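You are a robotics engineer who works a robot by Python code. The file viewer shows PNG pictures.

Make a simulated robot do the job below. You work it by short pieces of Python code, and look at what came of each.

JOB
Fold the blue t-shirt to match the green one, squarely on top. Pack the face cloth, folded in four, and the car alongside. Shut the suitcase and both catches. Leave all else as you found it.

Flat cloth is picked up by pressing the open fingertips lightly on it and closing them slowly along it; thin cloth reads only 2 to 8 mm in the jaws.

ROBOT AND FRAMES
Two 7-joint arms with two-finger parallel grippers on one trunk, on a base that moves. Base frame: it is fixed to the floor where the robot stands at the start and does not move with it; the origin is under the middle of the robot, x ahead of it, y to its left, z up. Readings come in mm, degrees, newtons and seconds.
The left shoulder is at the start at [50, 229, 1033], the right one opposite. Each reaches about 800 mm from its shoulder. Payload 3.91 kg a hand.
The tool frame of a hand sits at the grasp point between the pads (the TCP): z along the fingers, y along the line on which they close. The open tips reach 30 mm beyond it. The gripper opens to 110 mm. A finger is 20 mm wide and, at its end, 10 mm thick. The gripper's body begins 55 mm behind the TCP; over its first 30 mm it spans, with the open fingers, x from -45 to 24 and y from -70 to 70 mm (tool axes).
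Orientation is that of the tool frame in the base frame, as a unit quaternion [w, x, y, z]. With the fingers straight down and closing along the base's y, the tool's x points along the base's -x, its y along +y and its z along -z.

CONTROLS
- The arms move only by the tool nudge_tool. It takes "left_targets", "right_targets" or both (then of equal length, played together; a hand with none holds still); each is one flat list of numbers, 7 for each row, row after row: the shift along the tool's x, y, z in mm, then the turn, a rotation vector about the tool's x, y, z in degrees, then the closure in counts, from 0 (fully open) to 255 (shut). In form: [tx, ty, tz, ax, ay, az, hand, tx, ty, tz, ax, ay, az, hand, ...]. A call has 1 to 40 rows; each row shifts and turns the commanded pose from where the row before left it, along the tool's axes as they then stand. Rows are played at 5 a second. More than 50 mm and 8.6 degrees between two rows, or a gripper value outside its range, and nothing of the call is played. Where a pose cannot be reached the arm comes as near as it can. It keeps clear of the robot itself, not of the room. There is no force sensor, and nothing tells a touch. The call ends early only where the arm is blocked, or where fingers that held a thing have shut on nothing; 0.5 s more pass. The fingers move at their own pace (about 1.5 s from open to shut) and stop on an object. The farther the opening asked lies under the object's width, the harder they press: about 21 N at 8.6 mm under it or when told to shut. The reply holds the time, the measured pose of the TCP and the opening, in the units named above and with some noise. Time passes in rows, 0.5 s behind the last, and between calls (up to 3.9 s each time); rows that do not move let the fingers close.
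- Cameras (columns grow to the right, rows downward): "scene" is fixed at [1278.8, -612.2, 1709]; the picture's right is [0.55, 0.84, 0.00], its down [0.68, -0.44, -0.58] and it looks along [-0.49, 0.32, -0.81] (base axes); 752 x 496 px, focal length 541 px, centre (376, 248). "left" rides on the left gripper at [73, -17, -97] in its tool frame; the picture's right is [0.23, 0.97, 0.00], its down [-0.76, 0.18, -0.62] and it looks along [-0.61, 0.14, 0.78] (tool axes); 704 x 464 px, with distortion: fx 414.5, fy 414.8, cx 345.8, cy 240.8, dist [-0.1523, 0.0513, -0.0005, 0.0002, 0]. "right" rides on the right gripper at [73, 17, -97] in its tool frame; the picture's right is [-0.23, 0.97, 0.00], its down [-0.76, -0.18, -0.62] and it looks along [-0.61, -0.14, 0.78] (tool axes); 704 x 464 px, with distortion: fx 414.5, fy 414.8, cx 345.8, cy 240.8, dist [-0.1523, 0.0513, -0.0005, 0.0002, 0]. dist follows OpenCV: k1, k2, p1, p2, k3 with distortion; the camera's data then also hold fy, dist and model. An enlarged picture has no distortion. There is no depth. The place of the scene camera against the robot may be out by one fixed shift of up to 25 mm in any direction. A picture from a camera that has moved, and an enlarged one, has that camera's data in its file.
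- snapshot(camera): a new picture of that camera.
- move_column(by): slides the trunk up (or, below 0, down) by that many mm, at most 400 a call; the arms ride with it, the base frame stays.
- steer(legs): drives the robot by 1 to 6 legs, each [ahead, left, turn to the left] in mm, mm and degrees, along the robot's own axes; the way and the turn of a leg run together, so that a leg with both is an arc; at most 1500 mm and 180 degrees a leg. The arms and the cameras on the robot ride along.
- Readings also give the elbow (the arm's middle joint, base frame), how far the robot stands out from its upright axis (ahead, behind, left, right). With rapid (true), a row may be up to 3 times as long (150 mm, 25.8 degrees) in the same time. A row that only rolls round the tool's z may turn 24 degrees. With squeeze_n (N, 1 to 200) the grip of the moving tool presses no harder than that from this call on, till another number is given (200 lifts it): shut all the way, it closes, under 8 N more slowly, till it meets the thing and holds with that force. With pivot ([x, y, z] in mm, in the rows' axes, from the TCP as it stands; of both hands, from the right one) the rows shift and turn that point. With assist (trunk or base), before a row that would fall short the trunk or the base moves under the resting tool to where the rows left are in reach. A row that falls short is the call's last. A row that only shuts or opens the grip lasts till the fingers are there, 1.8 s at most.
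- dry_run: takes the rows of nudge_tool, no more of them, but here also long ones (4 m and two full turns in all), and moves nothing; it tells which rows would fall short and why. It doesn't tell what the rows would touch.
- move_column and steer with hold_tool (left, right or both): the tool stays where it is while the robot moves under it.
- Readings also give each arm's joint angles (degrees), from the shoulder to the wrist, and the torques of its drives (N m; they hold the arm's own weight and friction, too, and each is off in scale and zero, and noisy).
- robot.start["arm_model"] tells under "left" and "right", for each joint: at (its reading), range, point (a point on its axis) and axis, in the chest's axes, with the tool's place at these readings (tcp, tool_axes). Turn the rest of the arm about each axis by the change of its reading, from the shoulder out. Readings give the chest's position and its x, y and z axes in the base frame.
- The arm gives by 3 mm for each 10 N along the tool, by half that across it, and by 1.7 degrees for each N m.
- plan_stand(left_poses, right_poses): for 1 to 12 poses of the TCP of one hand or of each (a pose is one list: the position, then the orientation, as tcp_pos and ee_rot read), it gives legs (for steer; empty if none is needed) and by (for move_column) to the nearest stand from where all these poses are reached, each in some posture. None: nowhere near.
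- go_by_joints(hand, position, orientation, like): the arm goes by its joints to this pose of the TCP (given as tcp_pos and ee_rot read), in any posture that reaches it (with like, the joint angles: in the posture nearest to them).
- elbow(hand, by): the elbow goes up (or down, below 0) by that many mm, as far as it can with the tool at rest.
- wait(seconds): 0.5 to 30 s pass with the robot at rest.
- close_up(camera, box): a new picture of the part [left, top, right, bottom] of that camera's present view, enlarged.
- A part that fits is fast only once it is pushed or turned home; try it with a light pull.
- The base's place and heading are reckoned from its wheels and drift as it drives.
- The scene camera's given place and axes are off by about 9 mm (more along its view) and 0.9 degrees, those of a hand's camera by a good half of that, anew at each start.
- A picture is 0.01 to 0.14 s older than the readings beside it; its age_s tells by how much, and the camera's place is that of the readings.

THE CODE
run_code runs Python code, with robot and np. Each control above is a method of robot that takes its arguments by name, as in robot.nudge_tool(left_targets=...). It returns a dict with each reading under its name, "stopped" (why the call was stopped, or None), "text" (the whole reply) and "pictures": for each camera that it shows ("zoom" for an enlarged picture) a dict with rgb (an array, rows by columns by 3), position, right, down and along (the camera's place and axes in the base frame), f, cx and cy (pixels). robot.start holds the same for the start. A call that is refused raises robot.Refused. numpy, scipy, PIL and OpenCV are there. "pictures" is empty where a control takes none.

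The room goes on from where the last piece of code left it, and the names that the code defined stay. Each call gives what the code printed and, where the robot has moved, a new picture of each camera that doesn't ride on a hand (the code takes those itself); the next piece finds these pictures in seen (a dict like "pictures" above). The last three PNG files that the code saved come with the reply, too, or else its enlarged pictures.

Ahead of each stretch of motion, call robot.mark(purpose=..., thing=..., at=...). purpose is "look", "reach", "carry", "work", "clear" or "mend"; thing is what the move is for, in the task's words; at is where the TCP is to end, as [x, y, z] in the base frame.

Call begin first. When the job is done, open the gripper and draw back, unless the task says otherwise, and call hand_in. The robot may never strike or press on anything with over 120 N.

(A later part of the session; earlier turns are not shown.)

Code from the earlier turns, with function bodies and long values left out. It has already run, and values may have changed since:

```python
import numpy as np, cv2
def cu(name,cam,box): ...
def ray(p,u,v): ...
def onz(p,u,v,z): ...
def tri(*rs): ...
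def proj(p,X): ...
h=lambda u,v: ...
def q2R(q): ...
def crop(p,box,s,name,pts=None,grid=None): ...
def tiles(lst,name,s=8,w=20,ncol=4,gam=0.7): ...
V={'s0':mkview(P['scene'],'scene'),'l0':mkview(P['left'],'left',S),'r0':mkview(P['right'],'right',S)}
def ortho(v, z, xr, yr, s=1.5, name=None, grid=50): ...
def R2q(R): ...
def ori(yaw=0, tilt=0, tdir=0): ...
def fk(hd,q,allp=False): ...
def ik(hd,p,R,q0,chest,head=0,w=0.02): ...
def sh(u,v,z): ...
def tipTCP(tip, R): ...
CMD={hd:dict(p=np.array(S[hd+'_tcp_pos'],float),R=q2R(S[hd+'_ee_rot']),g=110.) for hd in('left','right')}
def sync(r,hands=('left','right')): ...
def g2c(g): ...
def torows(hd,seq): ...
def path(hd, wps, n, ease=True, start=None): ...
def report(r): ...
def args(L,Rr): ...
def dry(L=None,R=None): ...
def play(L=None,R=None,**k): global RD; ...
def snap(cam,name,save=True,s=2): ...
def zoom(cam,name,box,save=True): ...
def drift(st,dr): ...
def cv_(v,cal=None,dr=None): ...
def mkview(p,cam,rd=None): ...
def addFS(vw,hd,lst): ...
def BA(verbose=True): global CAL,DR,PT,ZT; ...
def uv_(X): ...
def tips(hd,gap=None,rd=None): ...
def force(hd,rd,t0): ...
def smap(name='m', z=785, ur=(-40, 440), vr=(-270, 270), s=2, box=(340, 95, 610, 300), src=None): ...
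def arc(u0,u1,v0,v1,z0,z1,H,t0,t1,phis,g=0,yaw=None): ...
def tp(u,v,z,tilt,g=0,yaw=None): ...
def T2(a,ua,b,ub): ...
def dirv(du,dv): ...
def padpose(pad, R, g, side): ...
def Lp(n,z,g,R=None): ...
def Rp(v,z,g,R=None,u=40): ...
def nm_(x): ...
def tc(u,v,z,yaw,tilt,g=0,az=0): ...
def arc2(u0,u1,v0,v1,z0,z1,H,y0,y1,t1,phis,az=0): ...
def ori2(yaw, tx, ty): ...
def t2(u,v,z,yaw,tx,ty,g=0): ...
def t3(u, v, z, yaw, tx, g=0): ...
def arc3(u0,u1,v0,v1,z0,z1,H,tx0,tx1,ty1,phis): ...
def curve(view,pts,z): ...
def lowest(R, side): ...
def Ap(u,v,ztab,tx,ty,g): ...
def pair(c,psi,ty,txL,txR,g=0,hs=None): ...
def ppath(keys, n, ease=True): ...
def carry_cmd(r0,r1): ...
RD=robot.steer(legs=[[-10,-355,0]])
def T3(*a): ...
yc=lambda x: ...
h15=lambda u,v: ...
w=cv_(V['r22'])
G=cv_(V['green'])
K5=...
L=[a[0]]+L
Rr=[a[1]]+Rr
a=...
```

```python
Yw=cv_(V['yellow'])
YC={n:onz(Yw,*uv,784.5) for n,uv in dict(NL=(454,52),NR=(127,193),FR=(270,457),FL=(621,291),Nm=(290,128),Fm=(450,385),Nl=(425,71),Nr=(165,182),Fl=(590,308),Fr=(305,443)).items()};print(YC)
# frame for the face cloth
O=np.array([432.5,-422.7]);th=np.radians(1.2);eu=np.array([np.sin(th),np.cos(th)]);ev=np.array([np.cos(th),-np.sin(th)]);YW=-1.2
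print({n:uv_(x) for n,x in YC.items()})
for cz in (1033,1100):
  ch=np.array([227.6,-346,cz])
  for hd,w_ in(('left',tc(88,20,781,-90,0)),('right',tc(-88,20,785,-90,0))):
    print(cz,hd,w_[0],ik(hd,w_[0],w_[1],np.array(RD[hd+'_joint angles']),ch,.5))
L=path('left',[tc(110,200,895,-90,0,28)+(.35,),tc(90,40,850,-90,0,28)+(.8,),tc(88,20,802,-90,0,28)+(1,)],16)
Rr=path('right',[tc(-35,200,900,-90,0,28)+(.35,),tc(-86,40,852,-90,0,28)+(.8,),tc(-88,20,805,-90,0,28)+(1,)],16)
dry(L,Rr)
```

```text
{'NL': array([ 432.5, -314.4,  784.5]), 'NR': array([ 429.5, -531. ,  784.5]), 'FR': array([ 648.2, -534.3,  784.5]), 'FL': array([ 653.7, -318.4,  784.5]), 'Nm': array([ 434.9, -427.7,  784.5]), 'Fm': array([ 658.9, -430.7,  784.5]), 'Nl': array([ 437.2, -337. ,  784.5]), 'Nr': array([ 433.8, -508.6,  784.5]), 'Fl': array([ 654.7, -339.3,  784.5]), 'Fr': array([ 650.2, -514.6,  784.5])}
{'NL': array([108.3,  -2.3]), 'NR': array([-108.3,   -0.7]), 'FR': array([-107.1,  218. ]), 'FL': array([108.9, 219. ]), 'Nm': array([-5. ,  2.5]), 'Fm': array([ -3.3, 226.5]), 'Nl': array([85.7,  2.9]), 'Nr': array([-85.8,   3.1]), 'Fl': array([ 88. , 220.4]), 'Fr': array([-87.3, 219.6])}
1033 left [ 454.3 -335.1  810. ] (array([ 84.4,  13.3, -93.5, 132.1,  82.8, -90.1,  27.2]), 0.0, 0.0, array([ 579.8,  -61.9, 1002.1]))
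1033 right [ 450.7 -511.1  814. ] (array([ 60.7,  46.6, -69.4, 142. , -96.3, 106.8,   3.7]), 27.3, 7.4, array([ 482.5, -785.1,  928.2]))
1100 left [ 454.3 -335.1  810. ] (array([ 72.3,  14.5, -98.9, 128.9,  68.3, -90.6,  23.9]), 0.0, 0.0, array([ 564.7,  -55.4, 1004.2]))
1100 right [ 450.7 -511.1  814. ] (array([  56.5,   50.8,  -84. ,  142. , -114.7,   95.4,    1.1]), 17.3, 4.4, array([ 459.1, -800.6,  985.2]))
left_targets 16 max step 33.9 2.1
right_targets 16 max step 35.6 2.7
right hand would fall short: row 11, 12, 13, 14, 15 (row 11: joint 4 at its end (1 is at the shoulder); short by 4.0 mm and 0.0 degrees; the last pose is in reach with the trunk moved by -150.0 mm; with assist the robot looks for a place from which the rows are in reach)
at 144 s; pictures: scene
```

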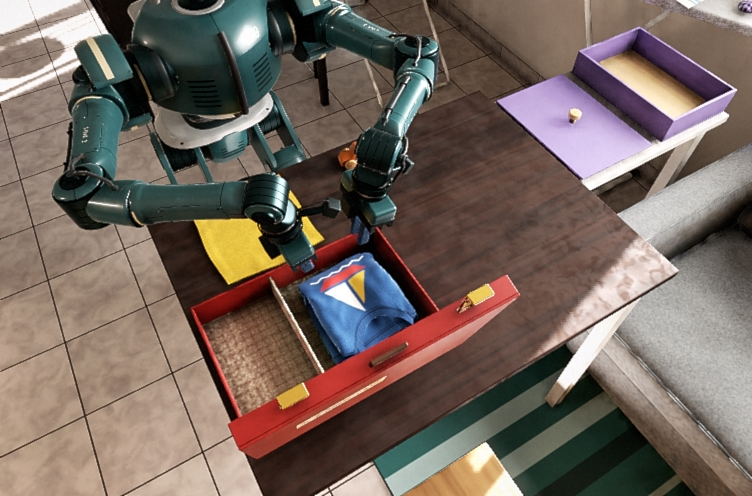

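```python
for cz in (1140,1163,1185):
  ch=np.array([227.6,-346,cz]);w_=tc(-88,20,785,-90,0)
  print(cz,ik('right',w_[0],w_[1],np.array(RD['right_joint angles']),ch,.5))
robot.mark(purpose='reach',thing='face cloth',at=[451,-511,814])
RD=robot.move_column(by=135,hold_tool='both');report(RD)
g={hd:CMD[hd]['g'] for hd in CMD};sync(RD)
L=path('left',[tc(100,200,895,-90,0,28)+(.35,),tc(90,40,850,-90,0,28)+(.8,),tc(88,21,802,-90,0,28)+(1,)],16)
Rr=path('right',[tc(-40,200,900,-90,0,28)+(.35,),tc(-86,40,852,-90,0,28)+(.8,),tc(-88,21,805,-90,0,28)+(1,)],16)
dry(L+[tc(88,21,778,-90,0,28)],Rr+[tc(-88,21,782,-90,0,28)])
```

```text
1140 (array([  60.2,   52.5,  -98.2,  142. , -125.2,   85.9,    4. ]), 5.6, 1.3, array([ 457.7, -806.7, 1035.8]))
1163 (array([  61.2,   52.3, -104.6,  140.9, -130.6,   81.7,    5.7]), 0.0, 0.0, array([ 458.7, -806.4, 1059.9]))
1185 (array([  58.4,   51.6, -105.8,  137.8, -134. ,   79.6,    5. ]), 0.0, 0.0, array([ 455.6, -804. , 1071.7]))
t 146.1 stopped None base [226.0, -344.4, 0.5] chest [227.5, -346.1, 1166.5]
left [764.3, -291.9, 915.8] err [-0.6 -0.1 -0.3] 0.2 gap 15.5 q [84.1, 16.8, -92.3, 68.1, 95.2, -80.1, -42.6] tau [12.62, -0.02, 4.24, 0.4, 0.08, 0.06, -0.01]
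right [760.5, -410.9, 920.1] err [ 1.5  0.3 -0.7] 0.2 gap 15.8 q [82.5, 23.1, -89.3, 74.4, -85.9, 78.5, -35.9] tau [17.32, -0.12, 4.64, 0.79, 0.27, -0.23, 0.02]
left_targets 17 max step 33.8 2.1
right_targets 17 max step 35.3 2.7
right hand would fall short: row 12 (row 12: joint 4 at its end (1 is at the shoulder); short by 6.0 mm and 0.0 degrees; another posture of the arm reaches the last pose; with assist the robot looks for a place from which the rows are in reach)
at 146 s; pictures: scene
```

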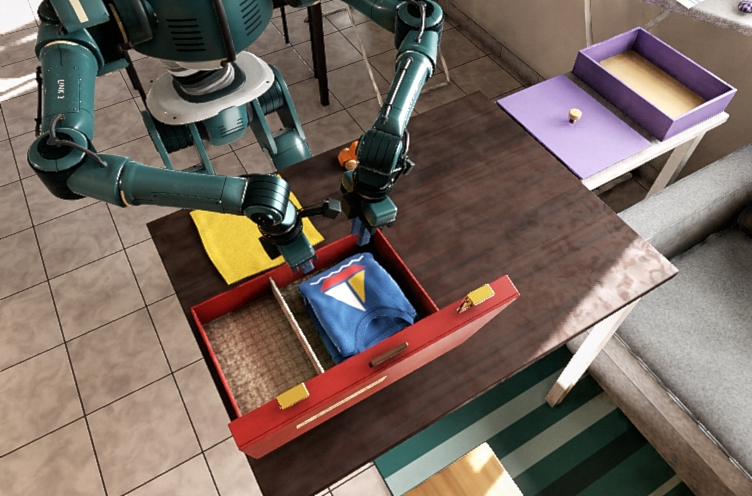

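```python
L=path('left',[tc(105,215,885,-90,0,28)+(.3,),tc(90,70,828,-90,0,28)+(.78,),tc(88,21,800,-90,0,28)+(1,)],16)
Rr=path('right',[tc(-35,215,890,-90,0,28)+(.3,),tc(-84,70,830,-90,0,28)+(.78,),tc(-87,21,803,-90,0,28)+(1,)],16)
dry(L,Rr)
play(L,Rr)
snap('left','l24',s=1.5);snap('right','r24',s=1.5)
for hd in('left','right'): print([np.r_[uv_(x),x[2]] for x in tips(hd)])
```

```text
left_targets 16 max step 26.7 2.3
right_targets 16 max step 28.6 2.9
every row is in reach
t 149.8 stopped None base [226.0, -344.4, 0.5] chest [227.7, -345.9, 1169.4]
left [454.9, -335.6, 830.7] err [-0.4 -0.4  1.7] 0.1 gap 28.4 q [74.5, 12.7, -110.2, 124.3, 64.0, -80.1, 25.0] tau [7.8, -1.32, 3.59, 2.62, -0.1, -0.1, 0.01]
right [451.9, -511.0, 832.3] err [ 0.2 -0.9  0.3] 0.1 gap 26.6 q [68.5, 51.7, -109.6, 142.3, -127.4, 79.8, 8.1] tau [7.55, 1.66, 2.35, 4.25, -0.1, -0.01, 0.11]
[array([ 97.1,   6.4, 801.5]), array([ 78.1,   6.4, 801.5]), array([ 97.1,  34.8, 801.5]), array([ 78.1,  34.8, 801.5])]
[array([-78.3,   7.9, 803.1]), array([-97.3,   7.9, 803.1]), array([-78.3,  34.5, 803.1]), array([-97.3,  34.5, 803.1])]
at 150 s; pictures: scene, l24.png, r24.png
```

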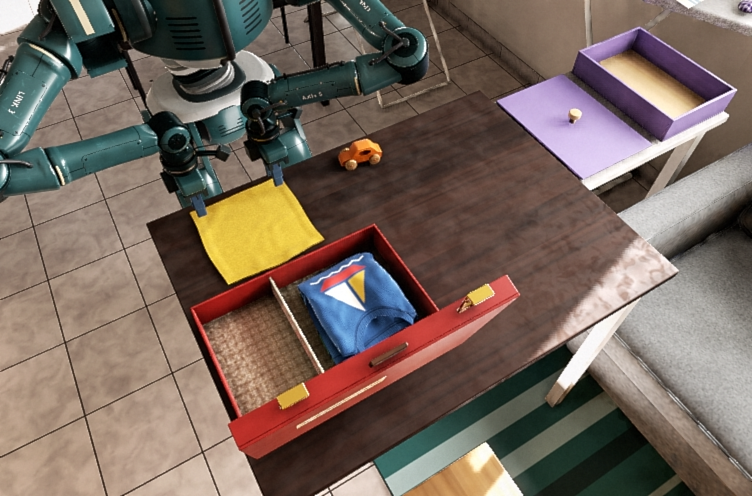

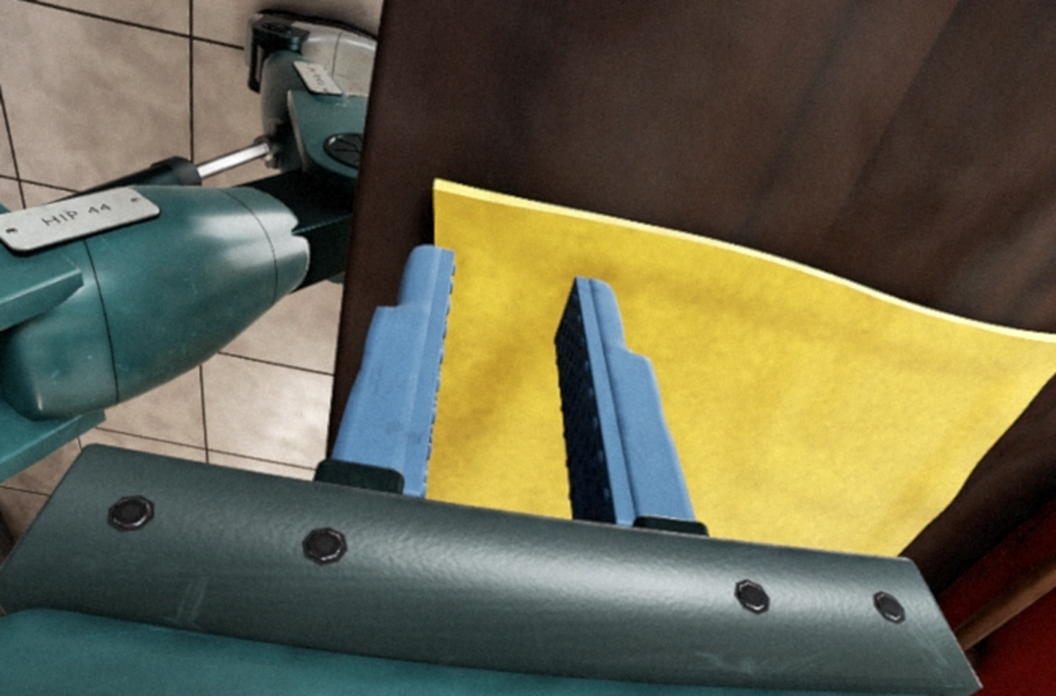

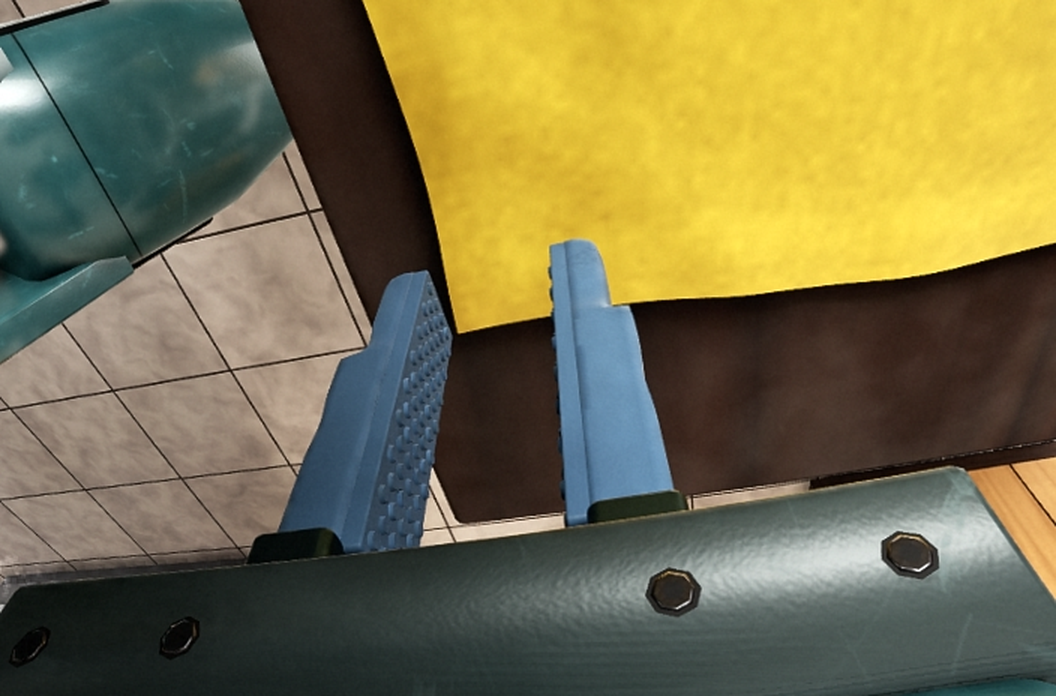

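```python
wl=cv_(V['l24']);wr=cv_(V['r24'])
a=[uv_(onz(wl,*h15(*p),782)) for p in [(434,190),(436,243)]];b=[uv_(onz(wr,*h15(*p),787)) for p in [(457,333),(443,265),(425,185)]]
print(a,b)
vl=a[1][1]+1.5+5+14;vr=b[1][1]+5+14;ul=a[0][0]-20;ur=b[0][0]+20;print(ul,vl,ur,vr)
tau0={hd:np.array(RD[hd+'_joint torques']) for hd in('left','right')}
play(path('left',[tc(ul,vl,777.5,-90,0,28)],4),path('right',[tc(ur,vr,781.5,-90,0,28)],4))
for hd in tau0: print(hd,force(hd,RD,tau0[hd]),tips(hd)[:,2])
```

```text
[array([102.7,  -2.3]), array([87.8,  0.7])] [array([-107.6,    2.3]), array([-86.5,   4.7]), array([-65.1,   6.8])]
82.70797476051692 21.153228396310215 -87.57379750724218 23.747626648504717
t 150.9 stopped None base [226.0, -344.4, 0.5] chest [226.6, -345.6, 1169.1]
left [455.3, -340.3, 812.1] err [-0.1  0.2  5.6] 0.3 gap 28.4 q [73.2, 11.2, -112.3, 121.5, 62.1, -78.2, 24.8] tau [6.18, -1.73, 2.23, 0.7, -0.21, 0.74, -0.03]
right [454.4, -511.2, 814.3] err [-0.  -0.4  3.8] 0.2 gap 26.6 q [67.7, 50.8, -111.9, 139.4, -129.8, 77.2, 7.6] tau [6.31, 1.84, 1.73, 2.4, -0.34, -0.38, -0.02]
left [-0.7  4.6 11.1] [782.9 782.9 782.9 782.9]
right [-1.5 -1.2  8.8] [785.1 785.1 785.1 785.1]
at 151 s; pictures: scene
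```

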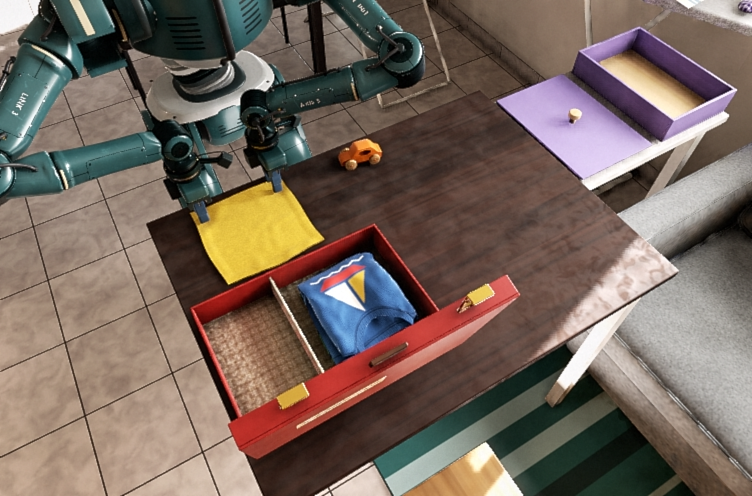

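```python
robot.mark(purpose='work',thing='face cloth',at=list(map(float,CMD['left']['p'])))
n=7;L=[];Rr=[]
for i in range(1,n+1):
    f=i/n;g=28*(1-f);s=min(12,14*f)
    L.append(tc(ul,vl+s,779,-90,0,g));Rr.append(tc(ur,vr+s,782,-90,0,g))
L+=[L[-1]];Rr+=[Rr[-1]]
play(L,Rr)
snap('left','l25',s=1.5);snap('right','r25',s=1.5);smap(z=784.5,ur=(-160,160),vr=(-30,280),s=3,box=(175,160,340,295))
```

```text
t 157.4 stopped None base [226.0, -344.4, 0.5] chest [226.8, -345.6, 1168.5]
left [466.1, -342.1, 812.4] err [-1.3 -1.4  4.4] 0.5 gap 5.0 q [73.8, 12.0, -111.5, 119.9, 63.7, -77.2, 22.1] tau [7.9, -0.21, 2.55, 0.32, -0.4, -0.3, -0.02]
right [465.4, -511.3, 814.7] err [-1.  -0.3  3.7] 0.4 gap 5.8 q [68.6, 51.0, -111.0, 138.1, -128.0, 76.5, 5.7] tau [7.13, 1.95, 2.05, 1.06, -0.68, -0.05, 0.02]
at 157 s; pictures: scene, l25.png, r25.png, m.png
```

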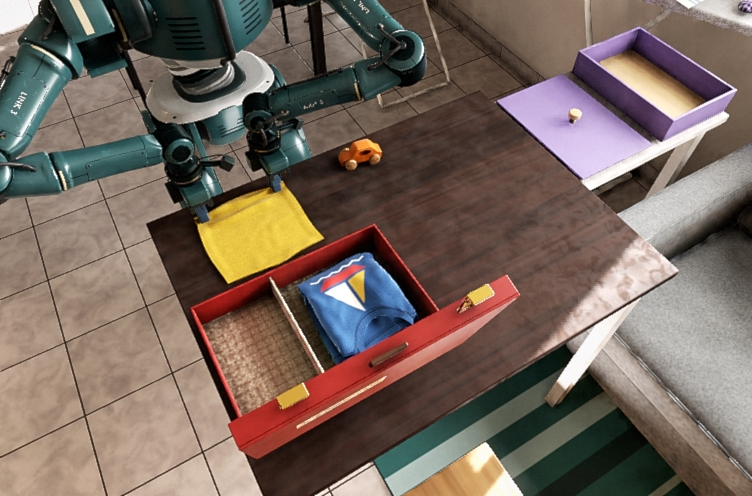

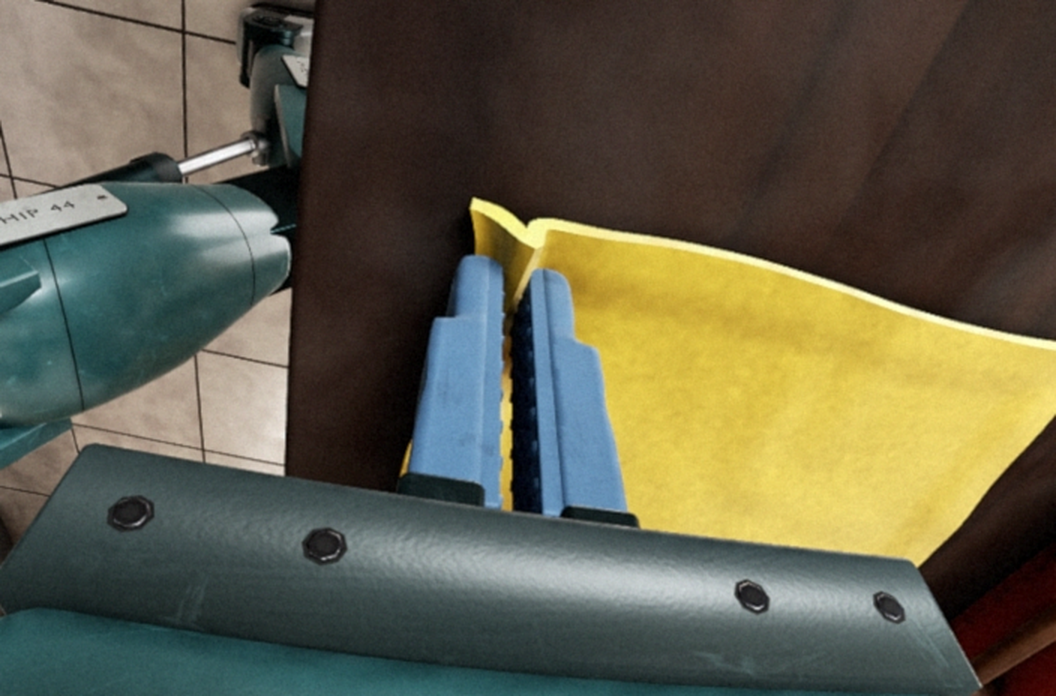

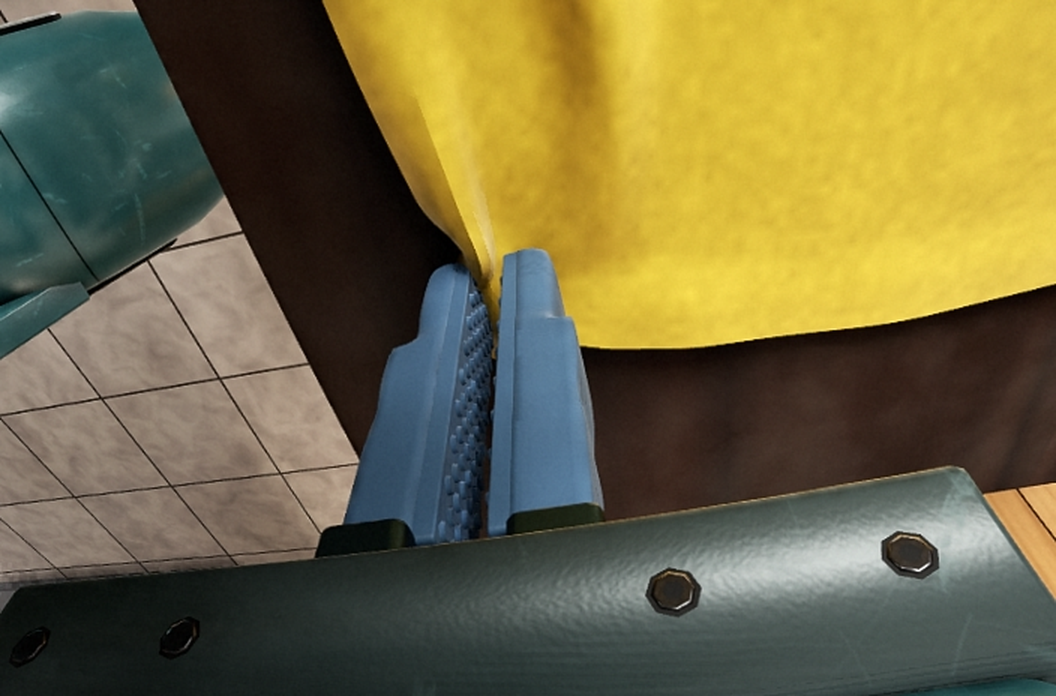

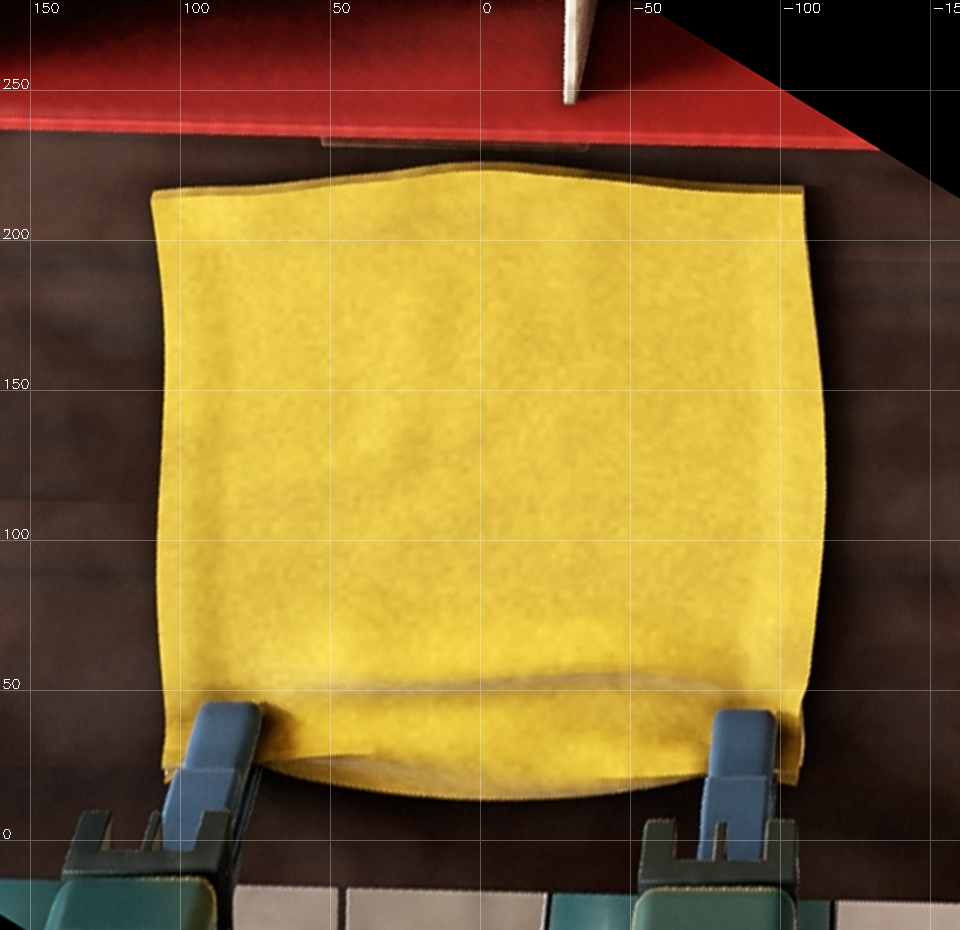

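```python
AL=(ul,ul,vl+12,179,782,790,64,-90,-90,-12);AR=(ur,ur,vr+12,181,785,793,64,-90,-90,-12)
ph=[5,14,26,39,52,65,78,91,104,117,130,143,156,168,177]
L=arc2(*AL,ph);Rr=arc2(*AR,ph)
dry(L,Rr)
robot.mark(purpose='work',thing='face cloth',at=list(map(float,L[-1][0])))
play(L,Rr)
snap('left','l26',s=1.5);snap('right','r26',s=1.5);smap(z=786,ur=(-160,160),vr=(-30,280),s=3,box=(175,160,340,295))
```

```text
left_targets 15 max step 17.0 0.9
right_targets 15 max step 17.0 0.9
every row is in reach
t 160.9 stopped None base [226.0, -344.4, 0.5] chest [227.3, -345.9, 1168.8]
left [618.8, -344.5, 822.7] err [-0.2 -0.6  1. ] 0.3 gap 4.7 q [75.4, 12.1, -100.7, 86.0, 88.1, -78.7, -17.5] tau [11.24, -0.06, 3.81, 1.09, 0.0, -0.39, 0.02]
right [617.8, -514.9, 826.2] err [ 0.3 -0.7  1.5] 0.5 gap 5.4 q [75.9, 42.0, -100.9, 102.7, -94.3, 77.8, -27.4] tau [11.77, 1.31, 3.54, 1.35, -0.14, 0.06, 0.12]
at 161 s; pictures: scene, l26.png, r26.png, m.png
```

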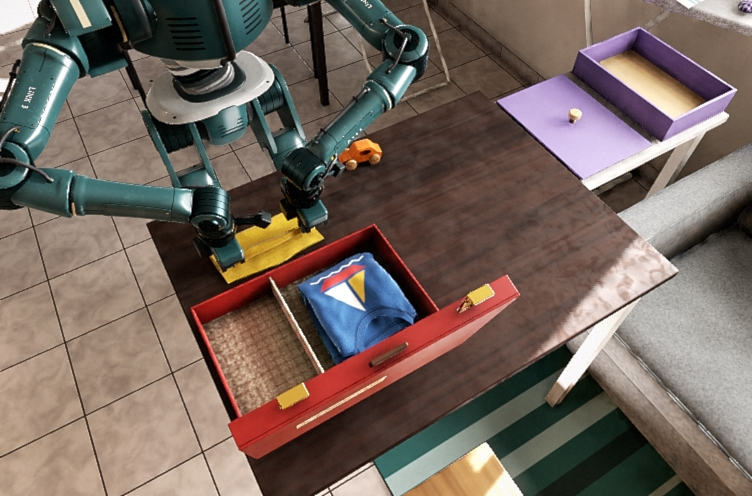

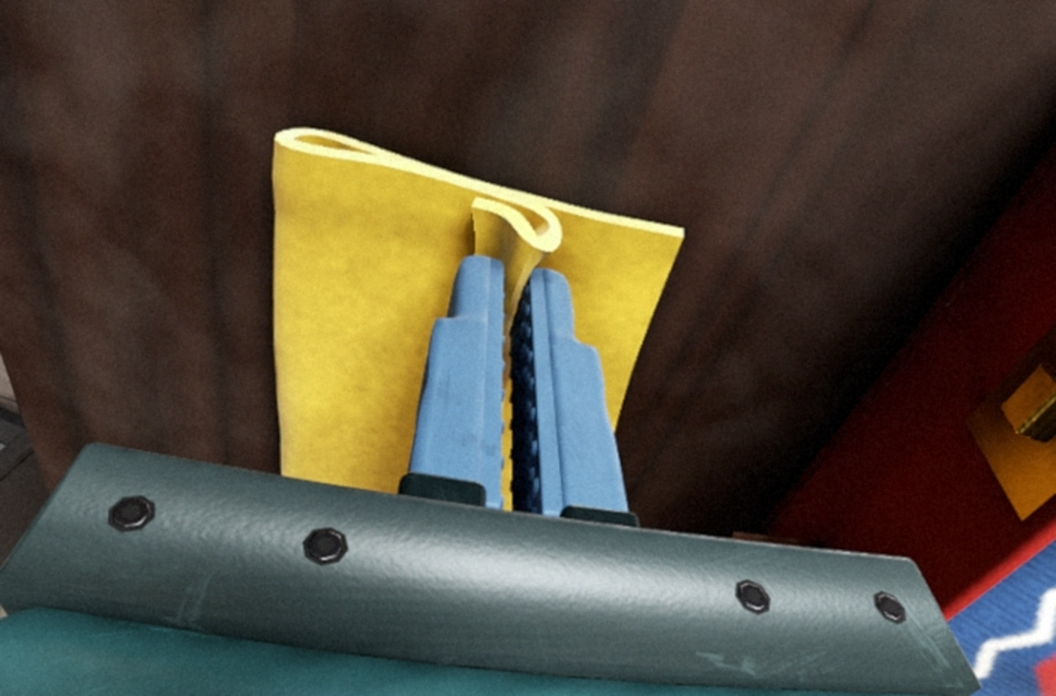

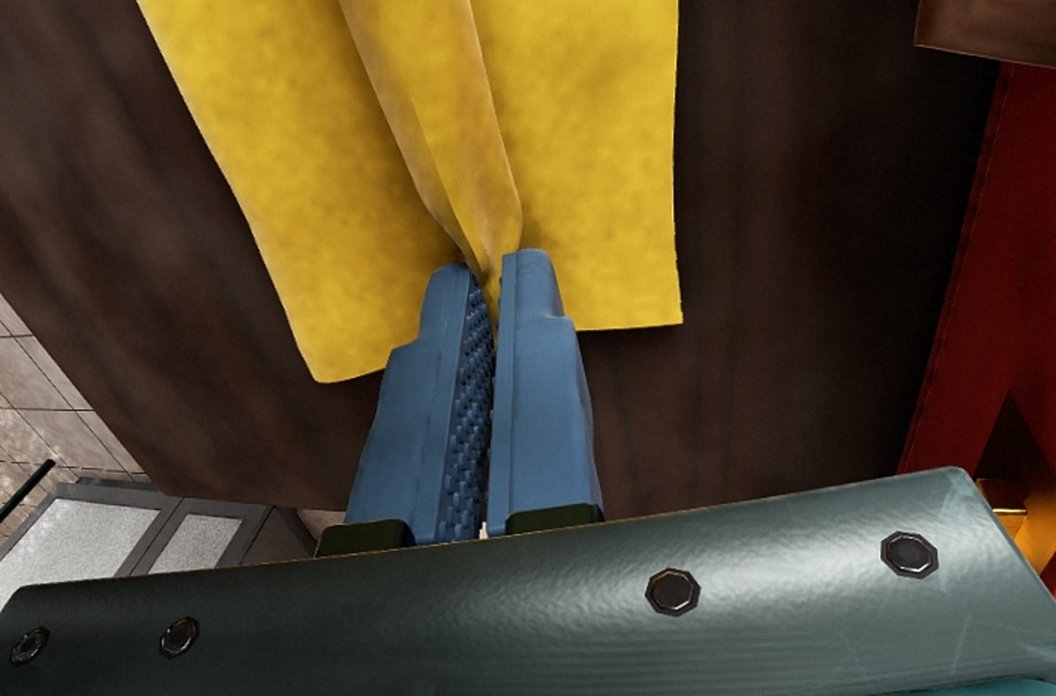

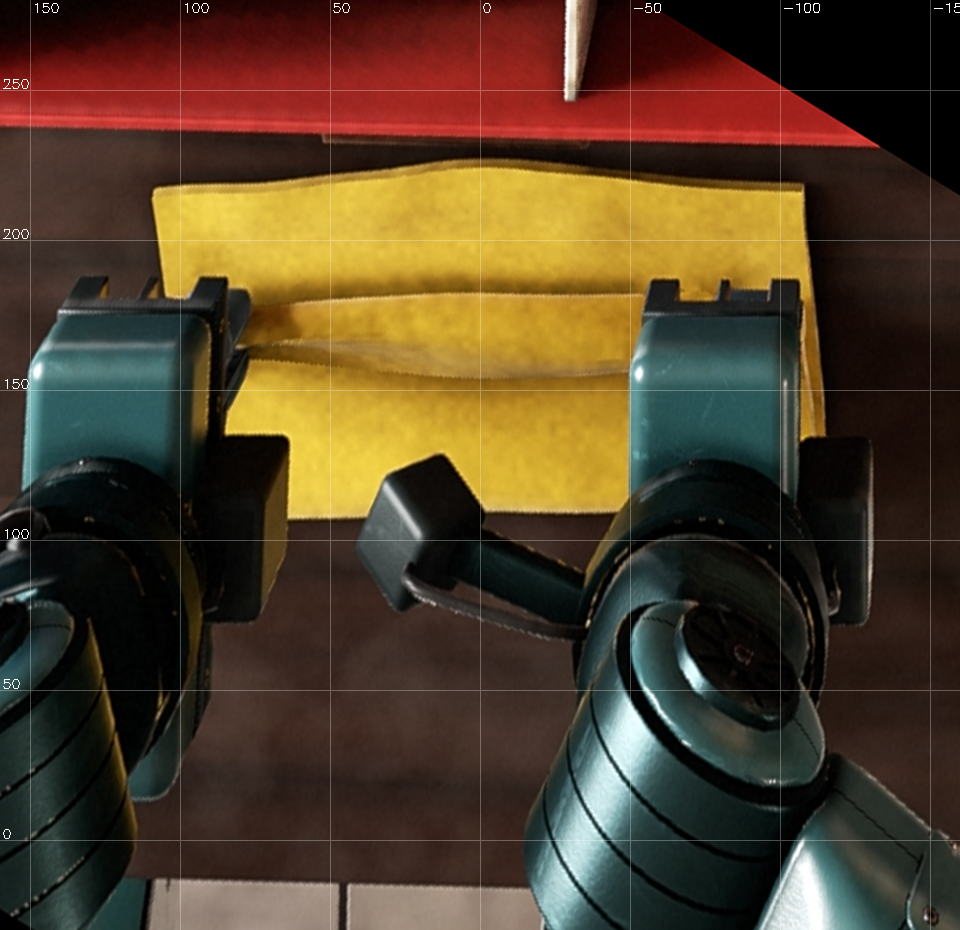

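```python
def strokeY(u,z):
    a=tc(u,176,z+6,-90,-8,32)
    return [a]+path('left',[tc(u,174,z,-90,-4,32)+(.12,),tc(u,195,z,-90,0,28)+(.35,),tc(u,215,z,-90,0,22)+(.55,),tc(u,231,z+1,-90,0,18)+(.7,),tc(u,222,z+55,-90,0,22)+(1,)],13,ease=False,start=a)
L=strokeY(ul,787.5);Rr=strokeY(ur,790)
dry(L,Rr)
robot.mark(purpose='clear',thing='face cloth',at=list(map(float,L[-1][0])))
play(L,Rr)
snap('left','l27',s=1.5);snap('right','r27',s=1.5);smap(z=787,ur=(-160,160),vr=(50,280),s=3,box=(175,160,340,295))
```

```text
left_targets 14 max step 21.9 3.8
right_targets 14 max step 21.9 3.8
every row is in reach
t 164.3 stopped None base [226.0, -344.4, 0.5] chest [227.7, -346.0, 1169.2]
left [656.2, -344.8, 871.9] err [ 0.  -0.1  0.4] 0.3 gap 22.0 q [82.1, 13.2, -99.7, 90.5, 82.3, -78.8, -13.0] tau [11.7, -0.25, 4.84, 0.81, 0.08, -0.18, 0.0]
right [653.2, -516.0, 874.8] err [ 0.6 -1.1  0.8] 0.5 gap 21.2 q [81.6, 44.5, -99.0, 107.8, -100.3, 77.4, -23.6] tau [12.56, 0.41, 4.66, 0.71, 0.11, -0.09, -0.03]
at 164 s; pictures: scene, l27.png, r27.png, m.png
```

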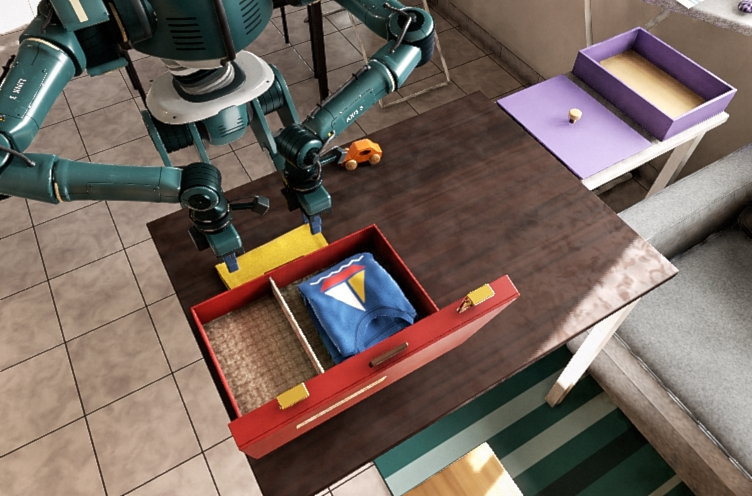

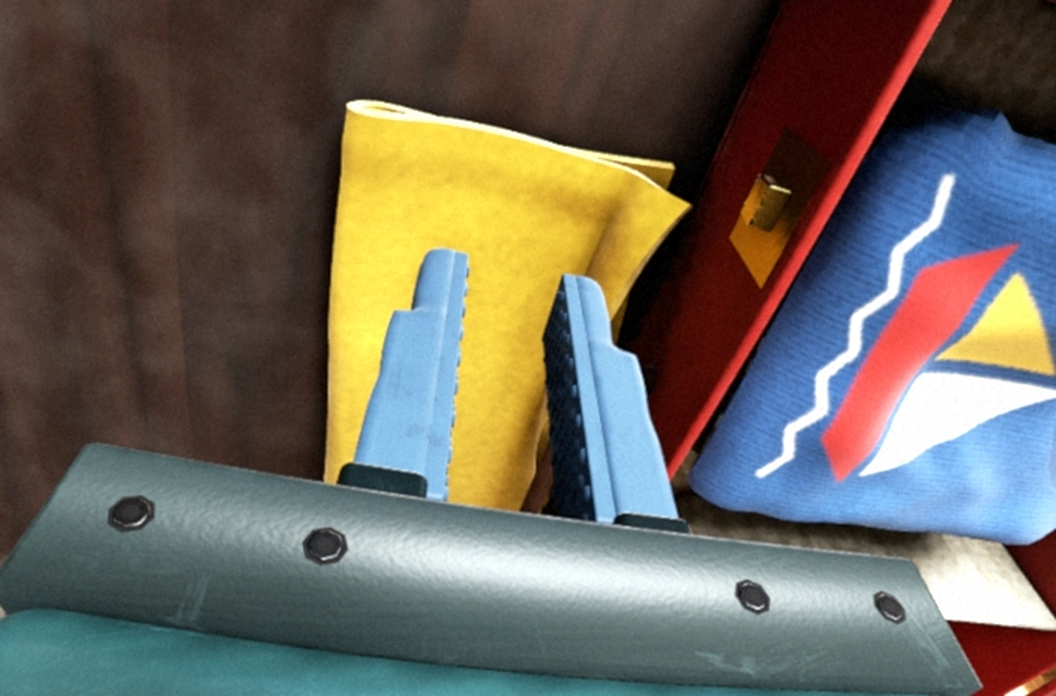

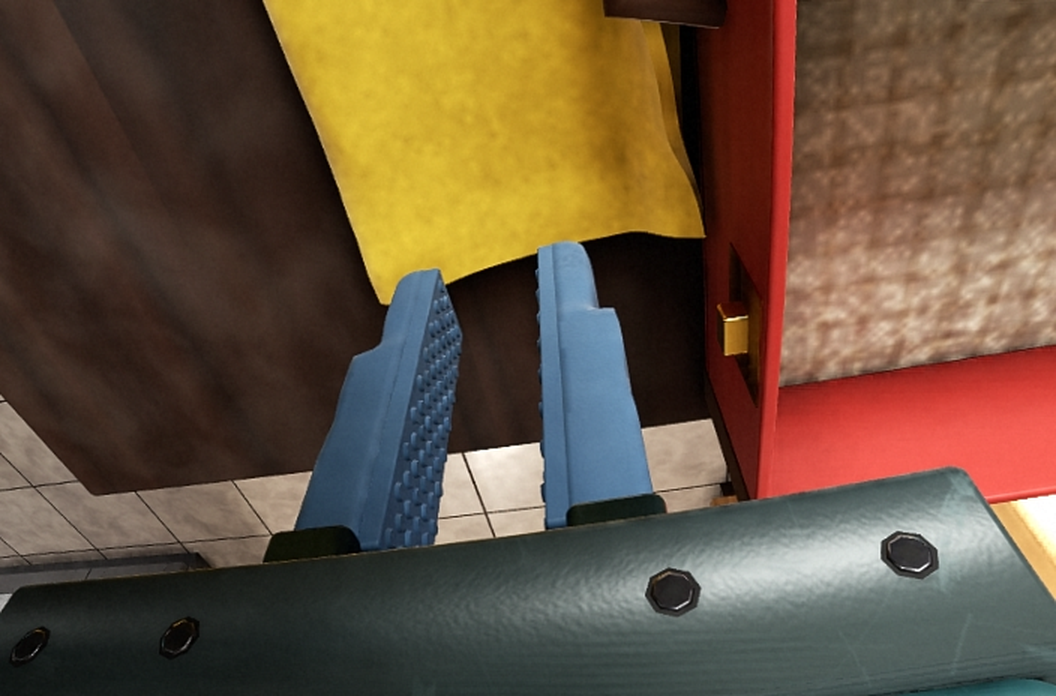

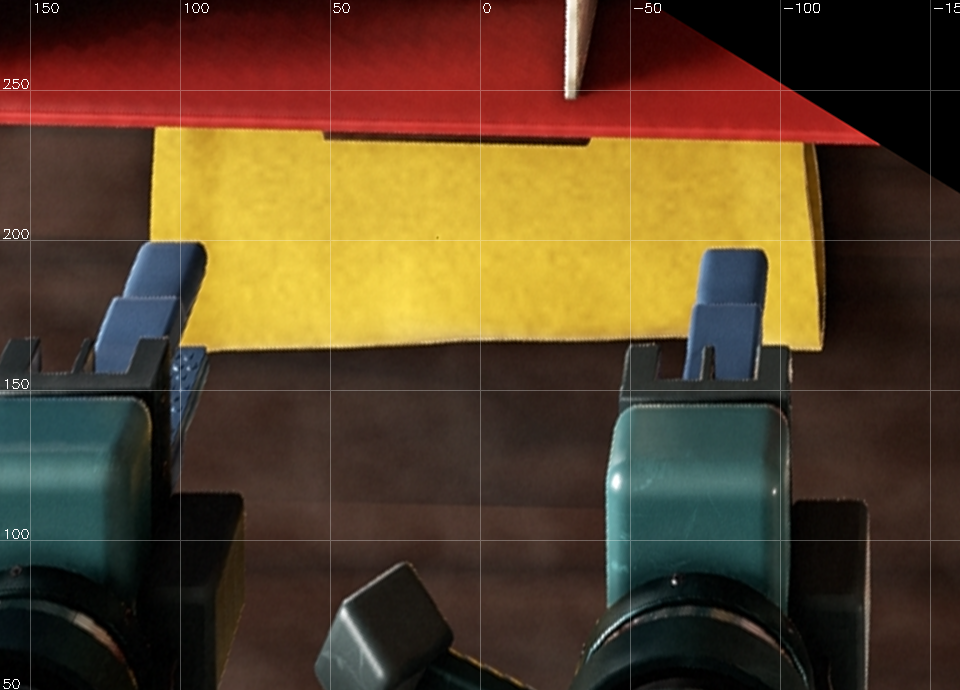

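```python
wr=cv_(V['r27']);wl=cv_(V['l27'])
print([uv_(onz(wr,*h15(*p),790)) for p in [(388,304),(520,258),(630,232),(704,237)]],[uv_(onz(wl,*h15(*p),785)) for p in [(347,105),(520,135),(672,165)]])
Rr=path('right',[tc(-90,216,828,0,0,30)+(.85,),tc(-90,216,808,0,0,30)+(1,)],15,ease=False)
L=path('left',[tc(80,216,806,-90,0,22)],8);L=[(CMD['left']['p'],CMD['left']['R'],22)]*7+L
dry(L,Rr)
robot.mark(purpose='reach',thing='face cloth',at=list(map(float,Rr[-1][0])))
play(L,Rr)
snap('right','r28',s=1.5);print([np.r_[uv_(x),x[2]] for x in tips('right')])
```

```text
[array([-117.3,  173. ]), array([-109.8,  220.6]), array([-108. ,  256.2]), array([-114.3,  279.1])] [array([101.7, 167. ]), array([104.1, 219.6]), array([106.5, 268.2])]
left_targets 15 max step 5.7 0.0
right_targets 15 max step 10.7 7.1
every row is in reach
t 167.7 stopped None base [226.0, -344.4, 0.5] chest [227.6, -346.0, 1167.6]
left [650.7, -347.5, 835.6] err [ 0.6 -0.3  0.6] 0.4 gap 22.0 q [79.4, 12.0, -102.8, 88.7, 80.0, -75.1, -12.5] tau [11.09, -0.45, 4.44, 0.77, -0.04, 0.01, -0.03]
right [647.1, -517.6, 837.5] err [ 0.5 -0.4  0.5] 0.5 gap 30.2 q [81.9, 43.1, -106.0, 106.3, -102.0, 71.1, -112.6] tau [12.76, 0.44, 4.56, 1.24, -0.1, -0.15, 0.11]
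[array([-105.4,  206.9,  808.3]), array([-105.3,  225.9,  808.2]), array([-75.2, 206.8, 808.4]), array([-75.1, 225.8, 808.3])]
at 168 s; pictures: scene, r28.png
```

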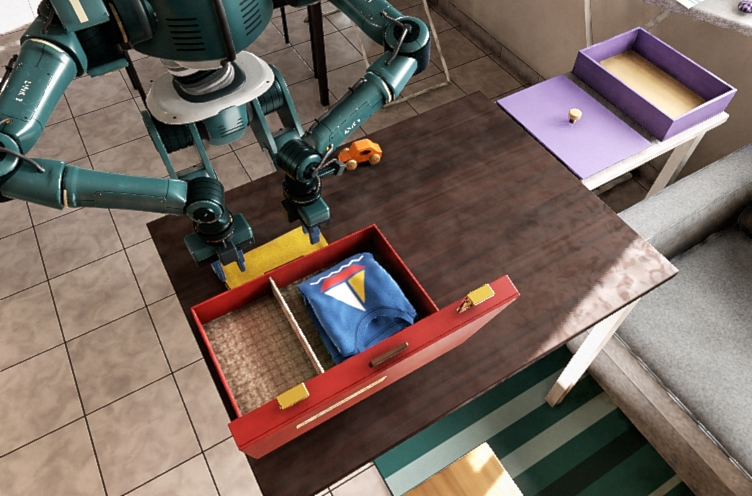

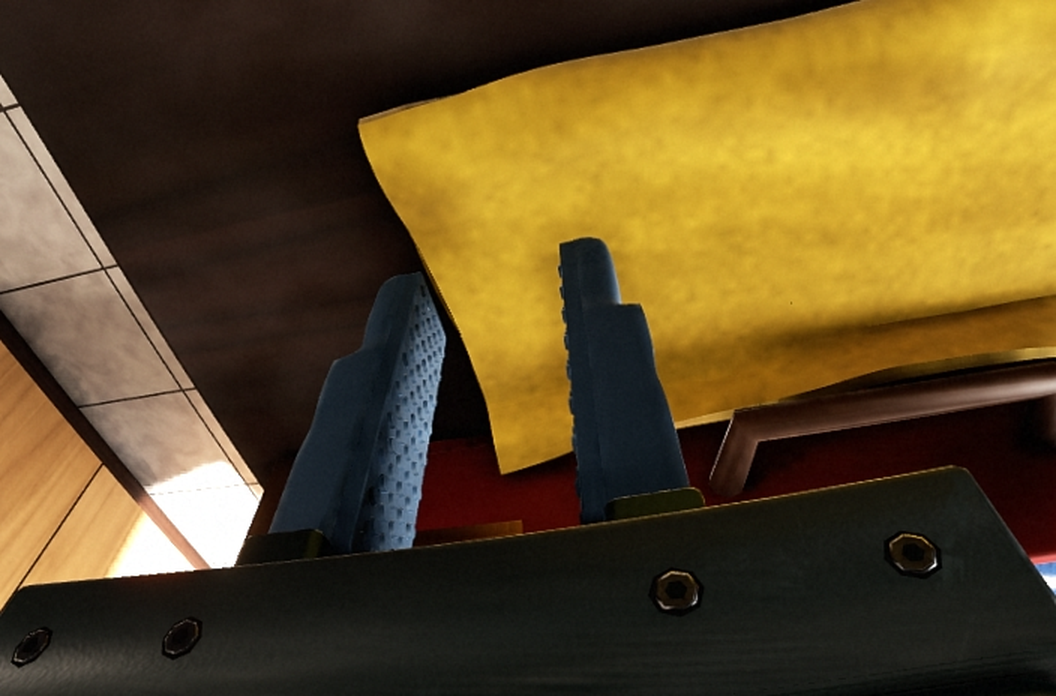

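```python
tau0={hd:np.array(RD[hd+'_joint torques']) for hd in('left','right')}
robot.mark(purpose='mend',thing='face cloth',at=list(map(float,tc(-89,155,785,0,0)[0])))
a=tc(80,216,782.5,-90,0,22);b=tc(-89,217,785,0,0,30)
L=path('left',[a],4)+path('left',[tc(80,154,782.5,-90,0,22)],7,start=a)
Rr=path('right',[b],4)+path('right',[tc(-89,155,785,0,0,30)],7,start=b)
play(L,Rr)
for hd in tau0: print(hd,force(hd,RD,tau0[hd]),tips(hd)[:,2])
snap('right','r29',s=1.5);snap('left','l29',s=1.5);smap(z=787,ur=(-160,160),vr=(50,280),s=3,box=(175,160,340,295))
```

```text
t 170.3 stopped None base [226.0, -344.4, 0.5] chest [227.2, -345.8, 1168.8]
left [589.3, -346.2, 814.2] err [ 1.2 -0.3  2.7] 0.3 gap 22.0 q [76.7, 13.6, -106.1, 100.0, 73.5, -73.6, -1.1] tau [7.66, -1.48, 2.63, 1.67, 0.41, -0.05, 0.01]
right [588.2, -515.0, 817.8] err [ 2.6 -0.1  3.8] 0.5 gap 30.2 q [78.2, 46.4, -108.6, 117.1, -110.7, 69.8, -102.8] tau [7.71, 1.46, 1.87, 2.14, 0.75, 0.09, -0.06]
left [3.7 1.3 6.2] [785.  785.1 784.9 785. ]
right [5.8 1.5 7.1] [788.5 788.5 788.7 788.7]
at 170 s; pictures: scene, r29.png, l29.png, m.png
```

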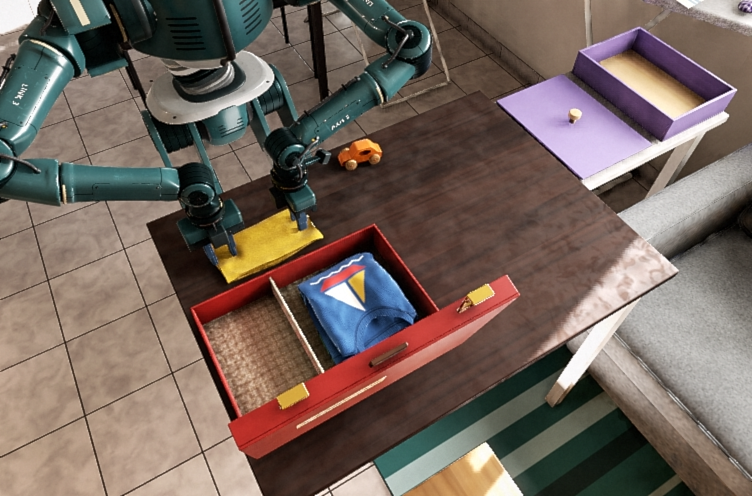

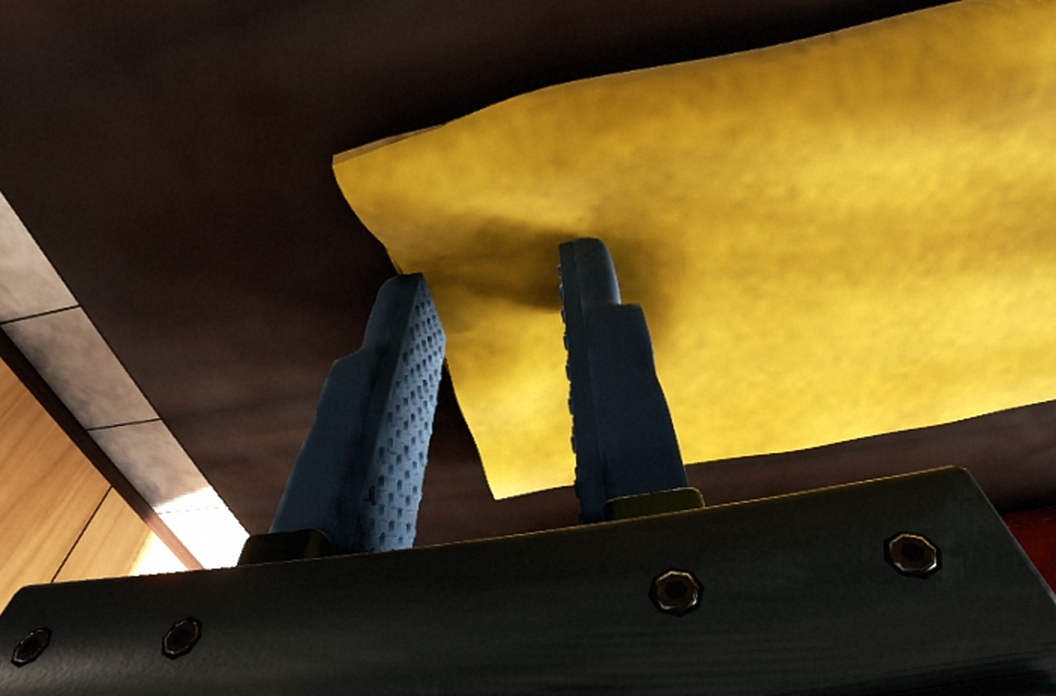

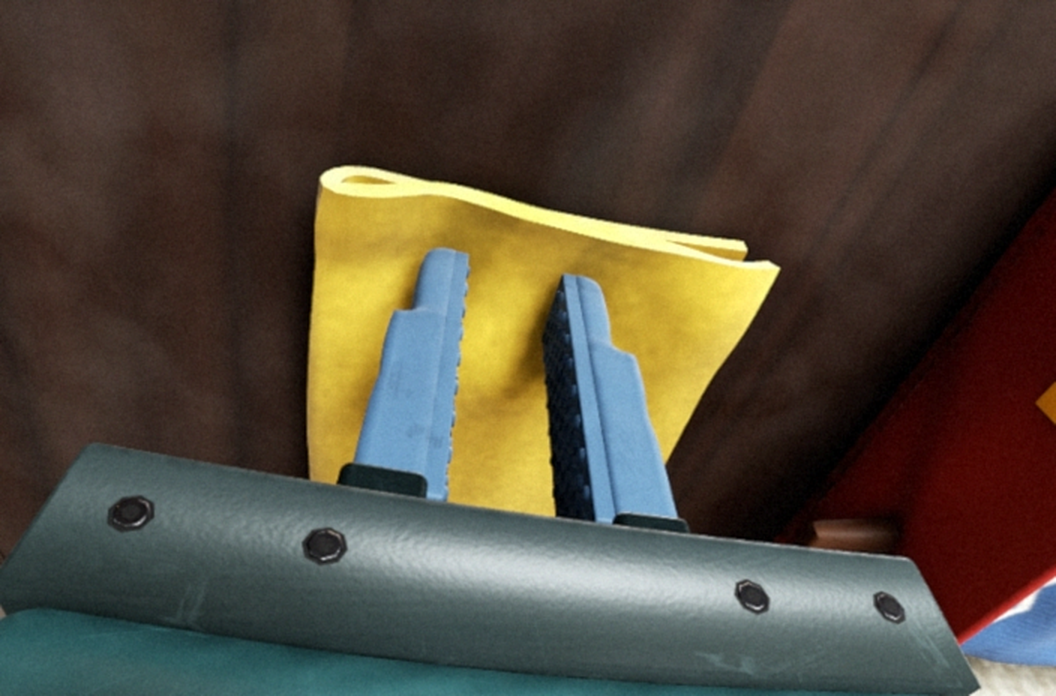

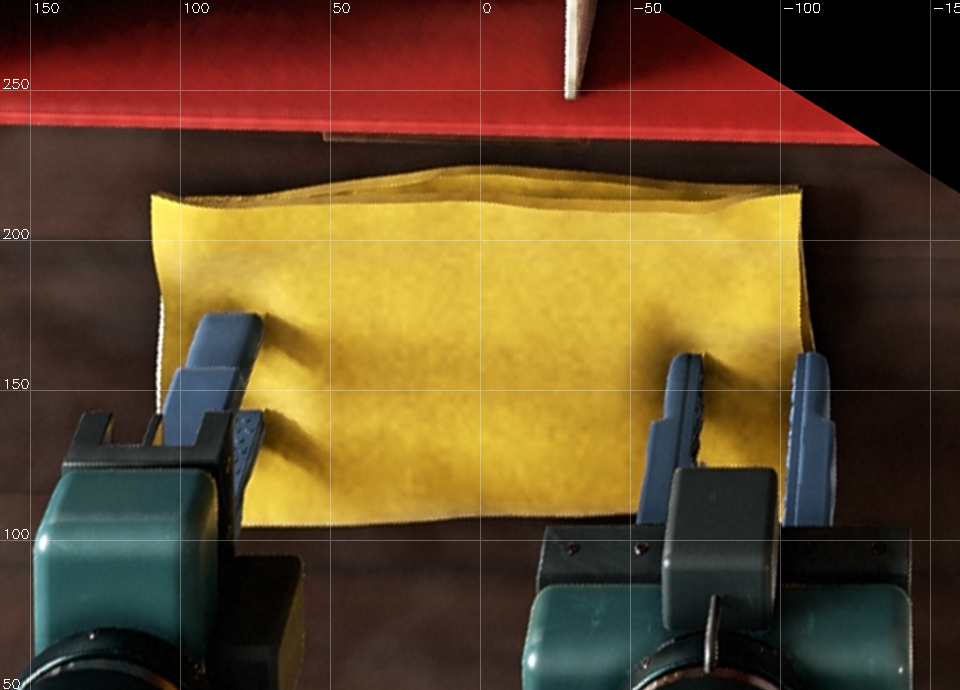

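```python
robot.mark(purpose='work',thing='face cloth',at=list(map(float,CMD['right']['p'])))
n=7;Rr=[]
for i in range(1,n+1):
    f=i/n;Rr.append(tc(-89+min(11,15*f),156,785,0,0,30*(1-f)))
Rr+=[Rr[-1]]
play(None,Rr)
snap('right','r30',s=1.5)
```

```text
t 172.5 stopped None base [226.0, -344.4, 0.5] chest [226.9, -345.7, 1168.8]
left [588.9, -346.3, 814.3] err [ 0.8 -0.4  2.8] 0.3 gap 22.0 q [76.7, 13.6, -106.1, 100.0, 73.5, -73.7, -1.1] tau [8.13, -1.03, 2.8, 1.69, 0.38, -0.11, -0.04]
right [587.6, -504.4, 817.9] err [ 0.8 -0.5  3.9] 0.5 gap 4.3 q [77.9, 44.5, -108.2, 116.6, -110.4, 70.4, -101.5] tau [8.83, 1.39, 2.41, 1.28, -0.08, -0.08, 0.09]
at 173 s; pictures: scene, r30.png
```

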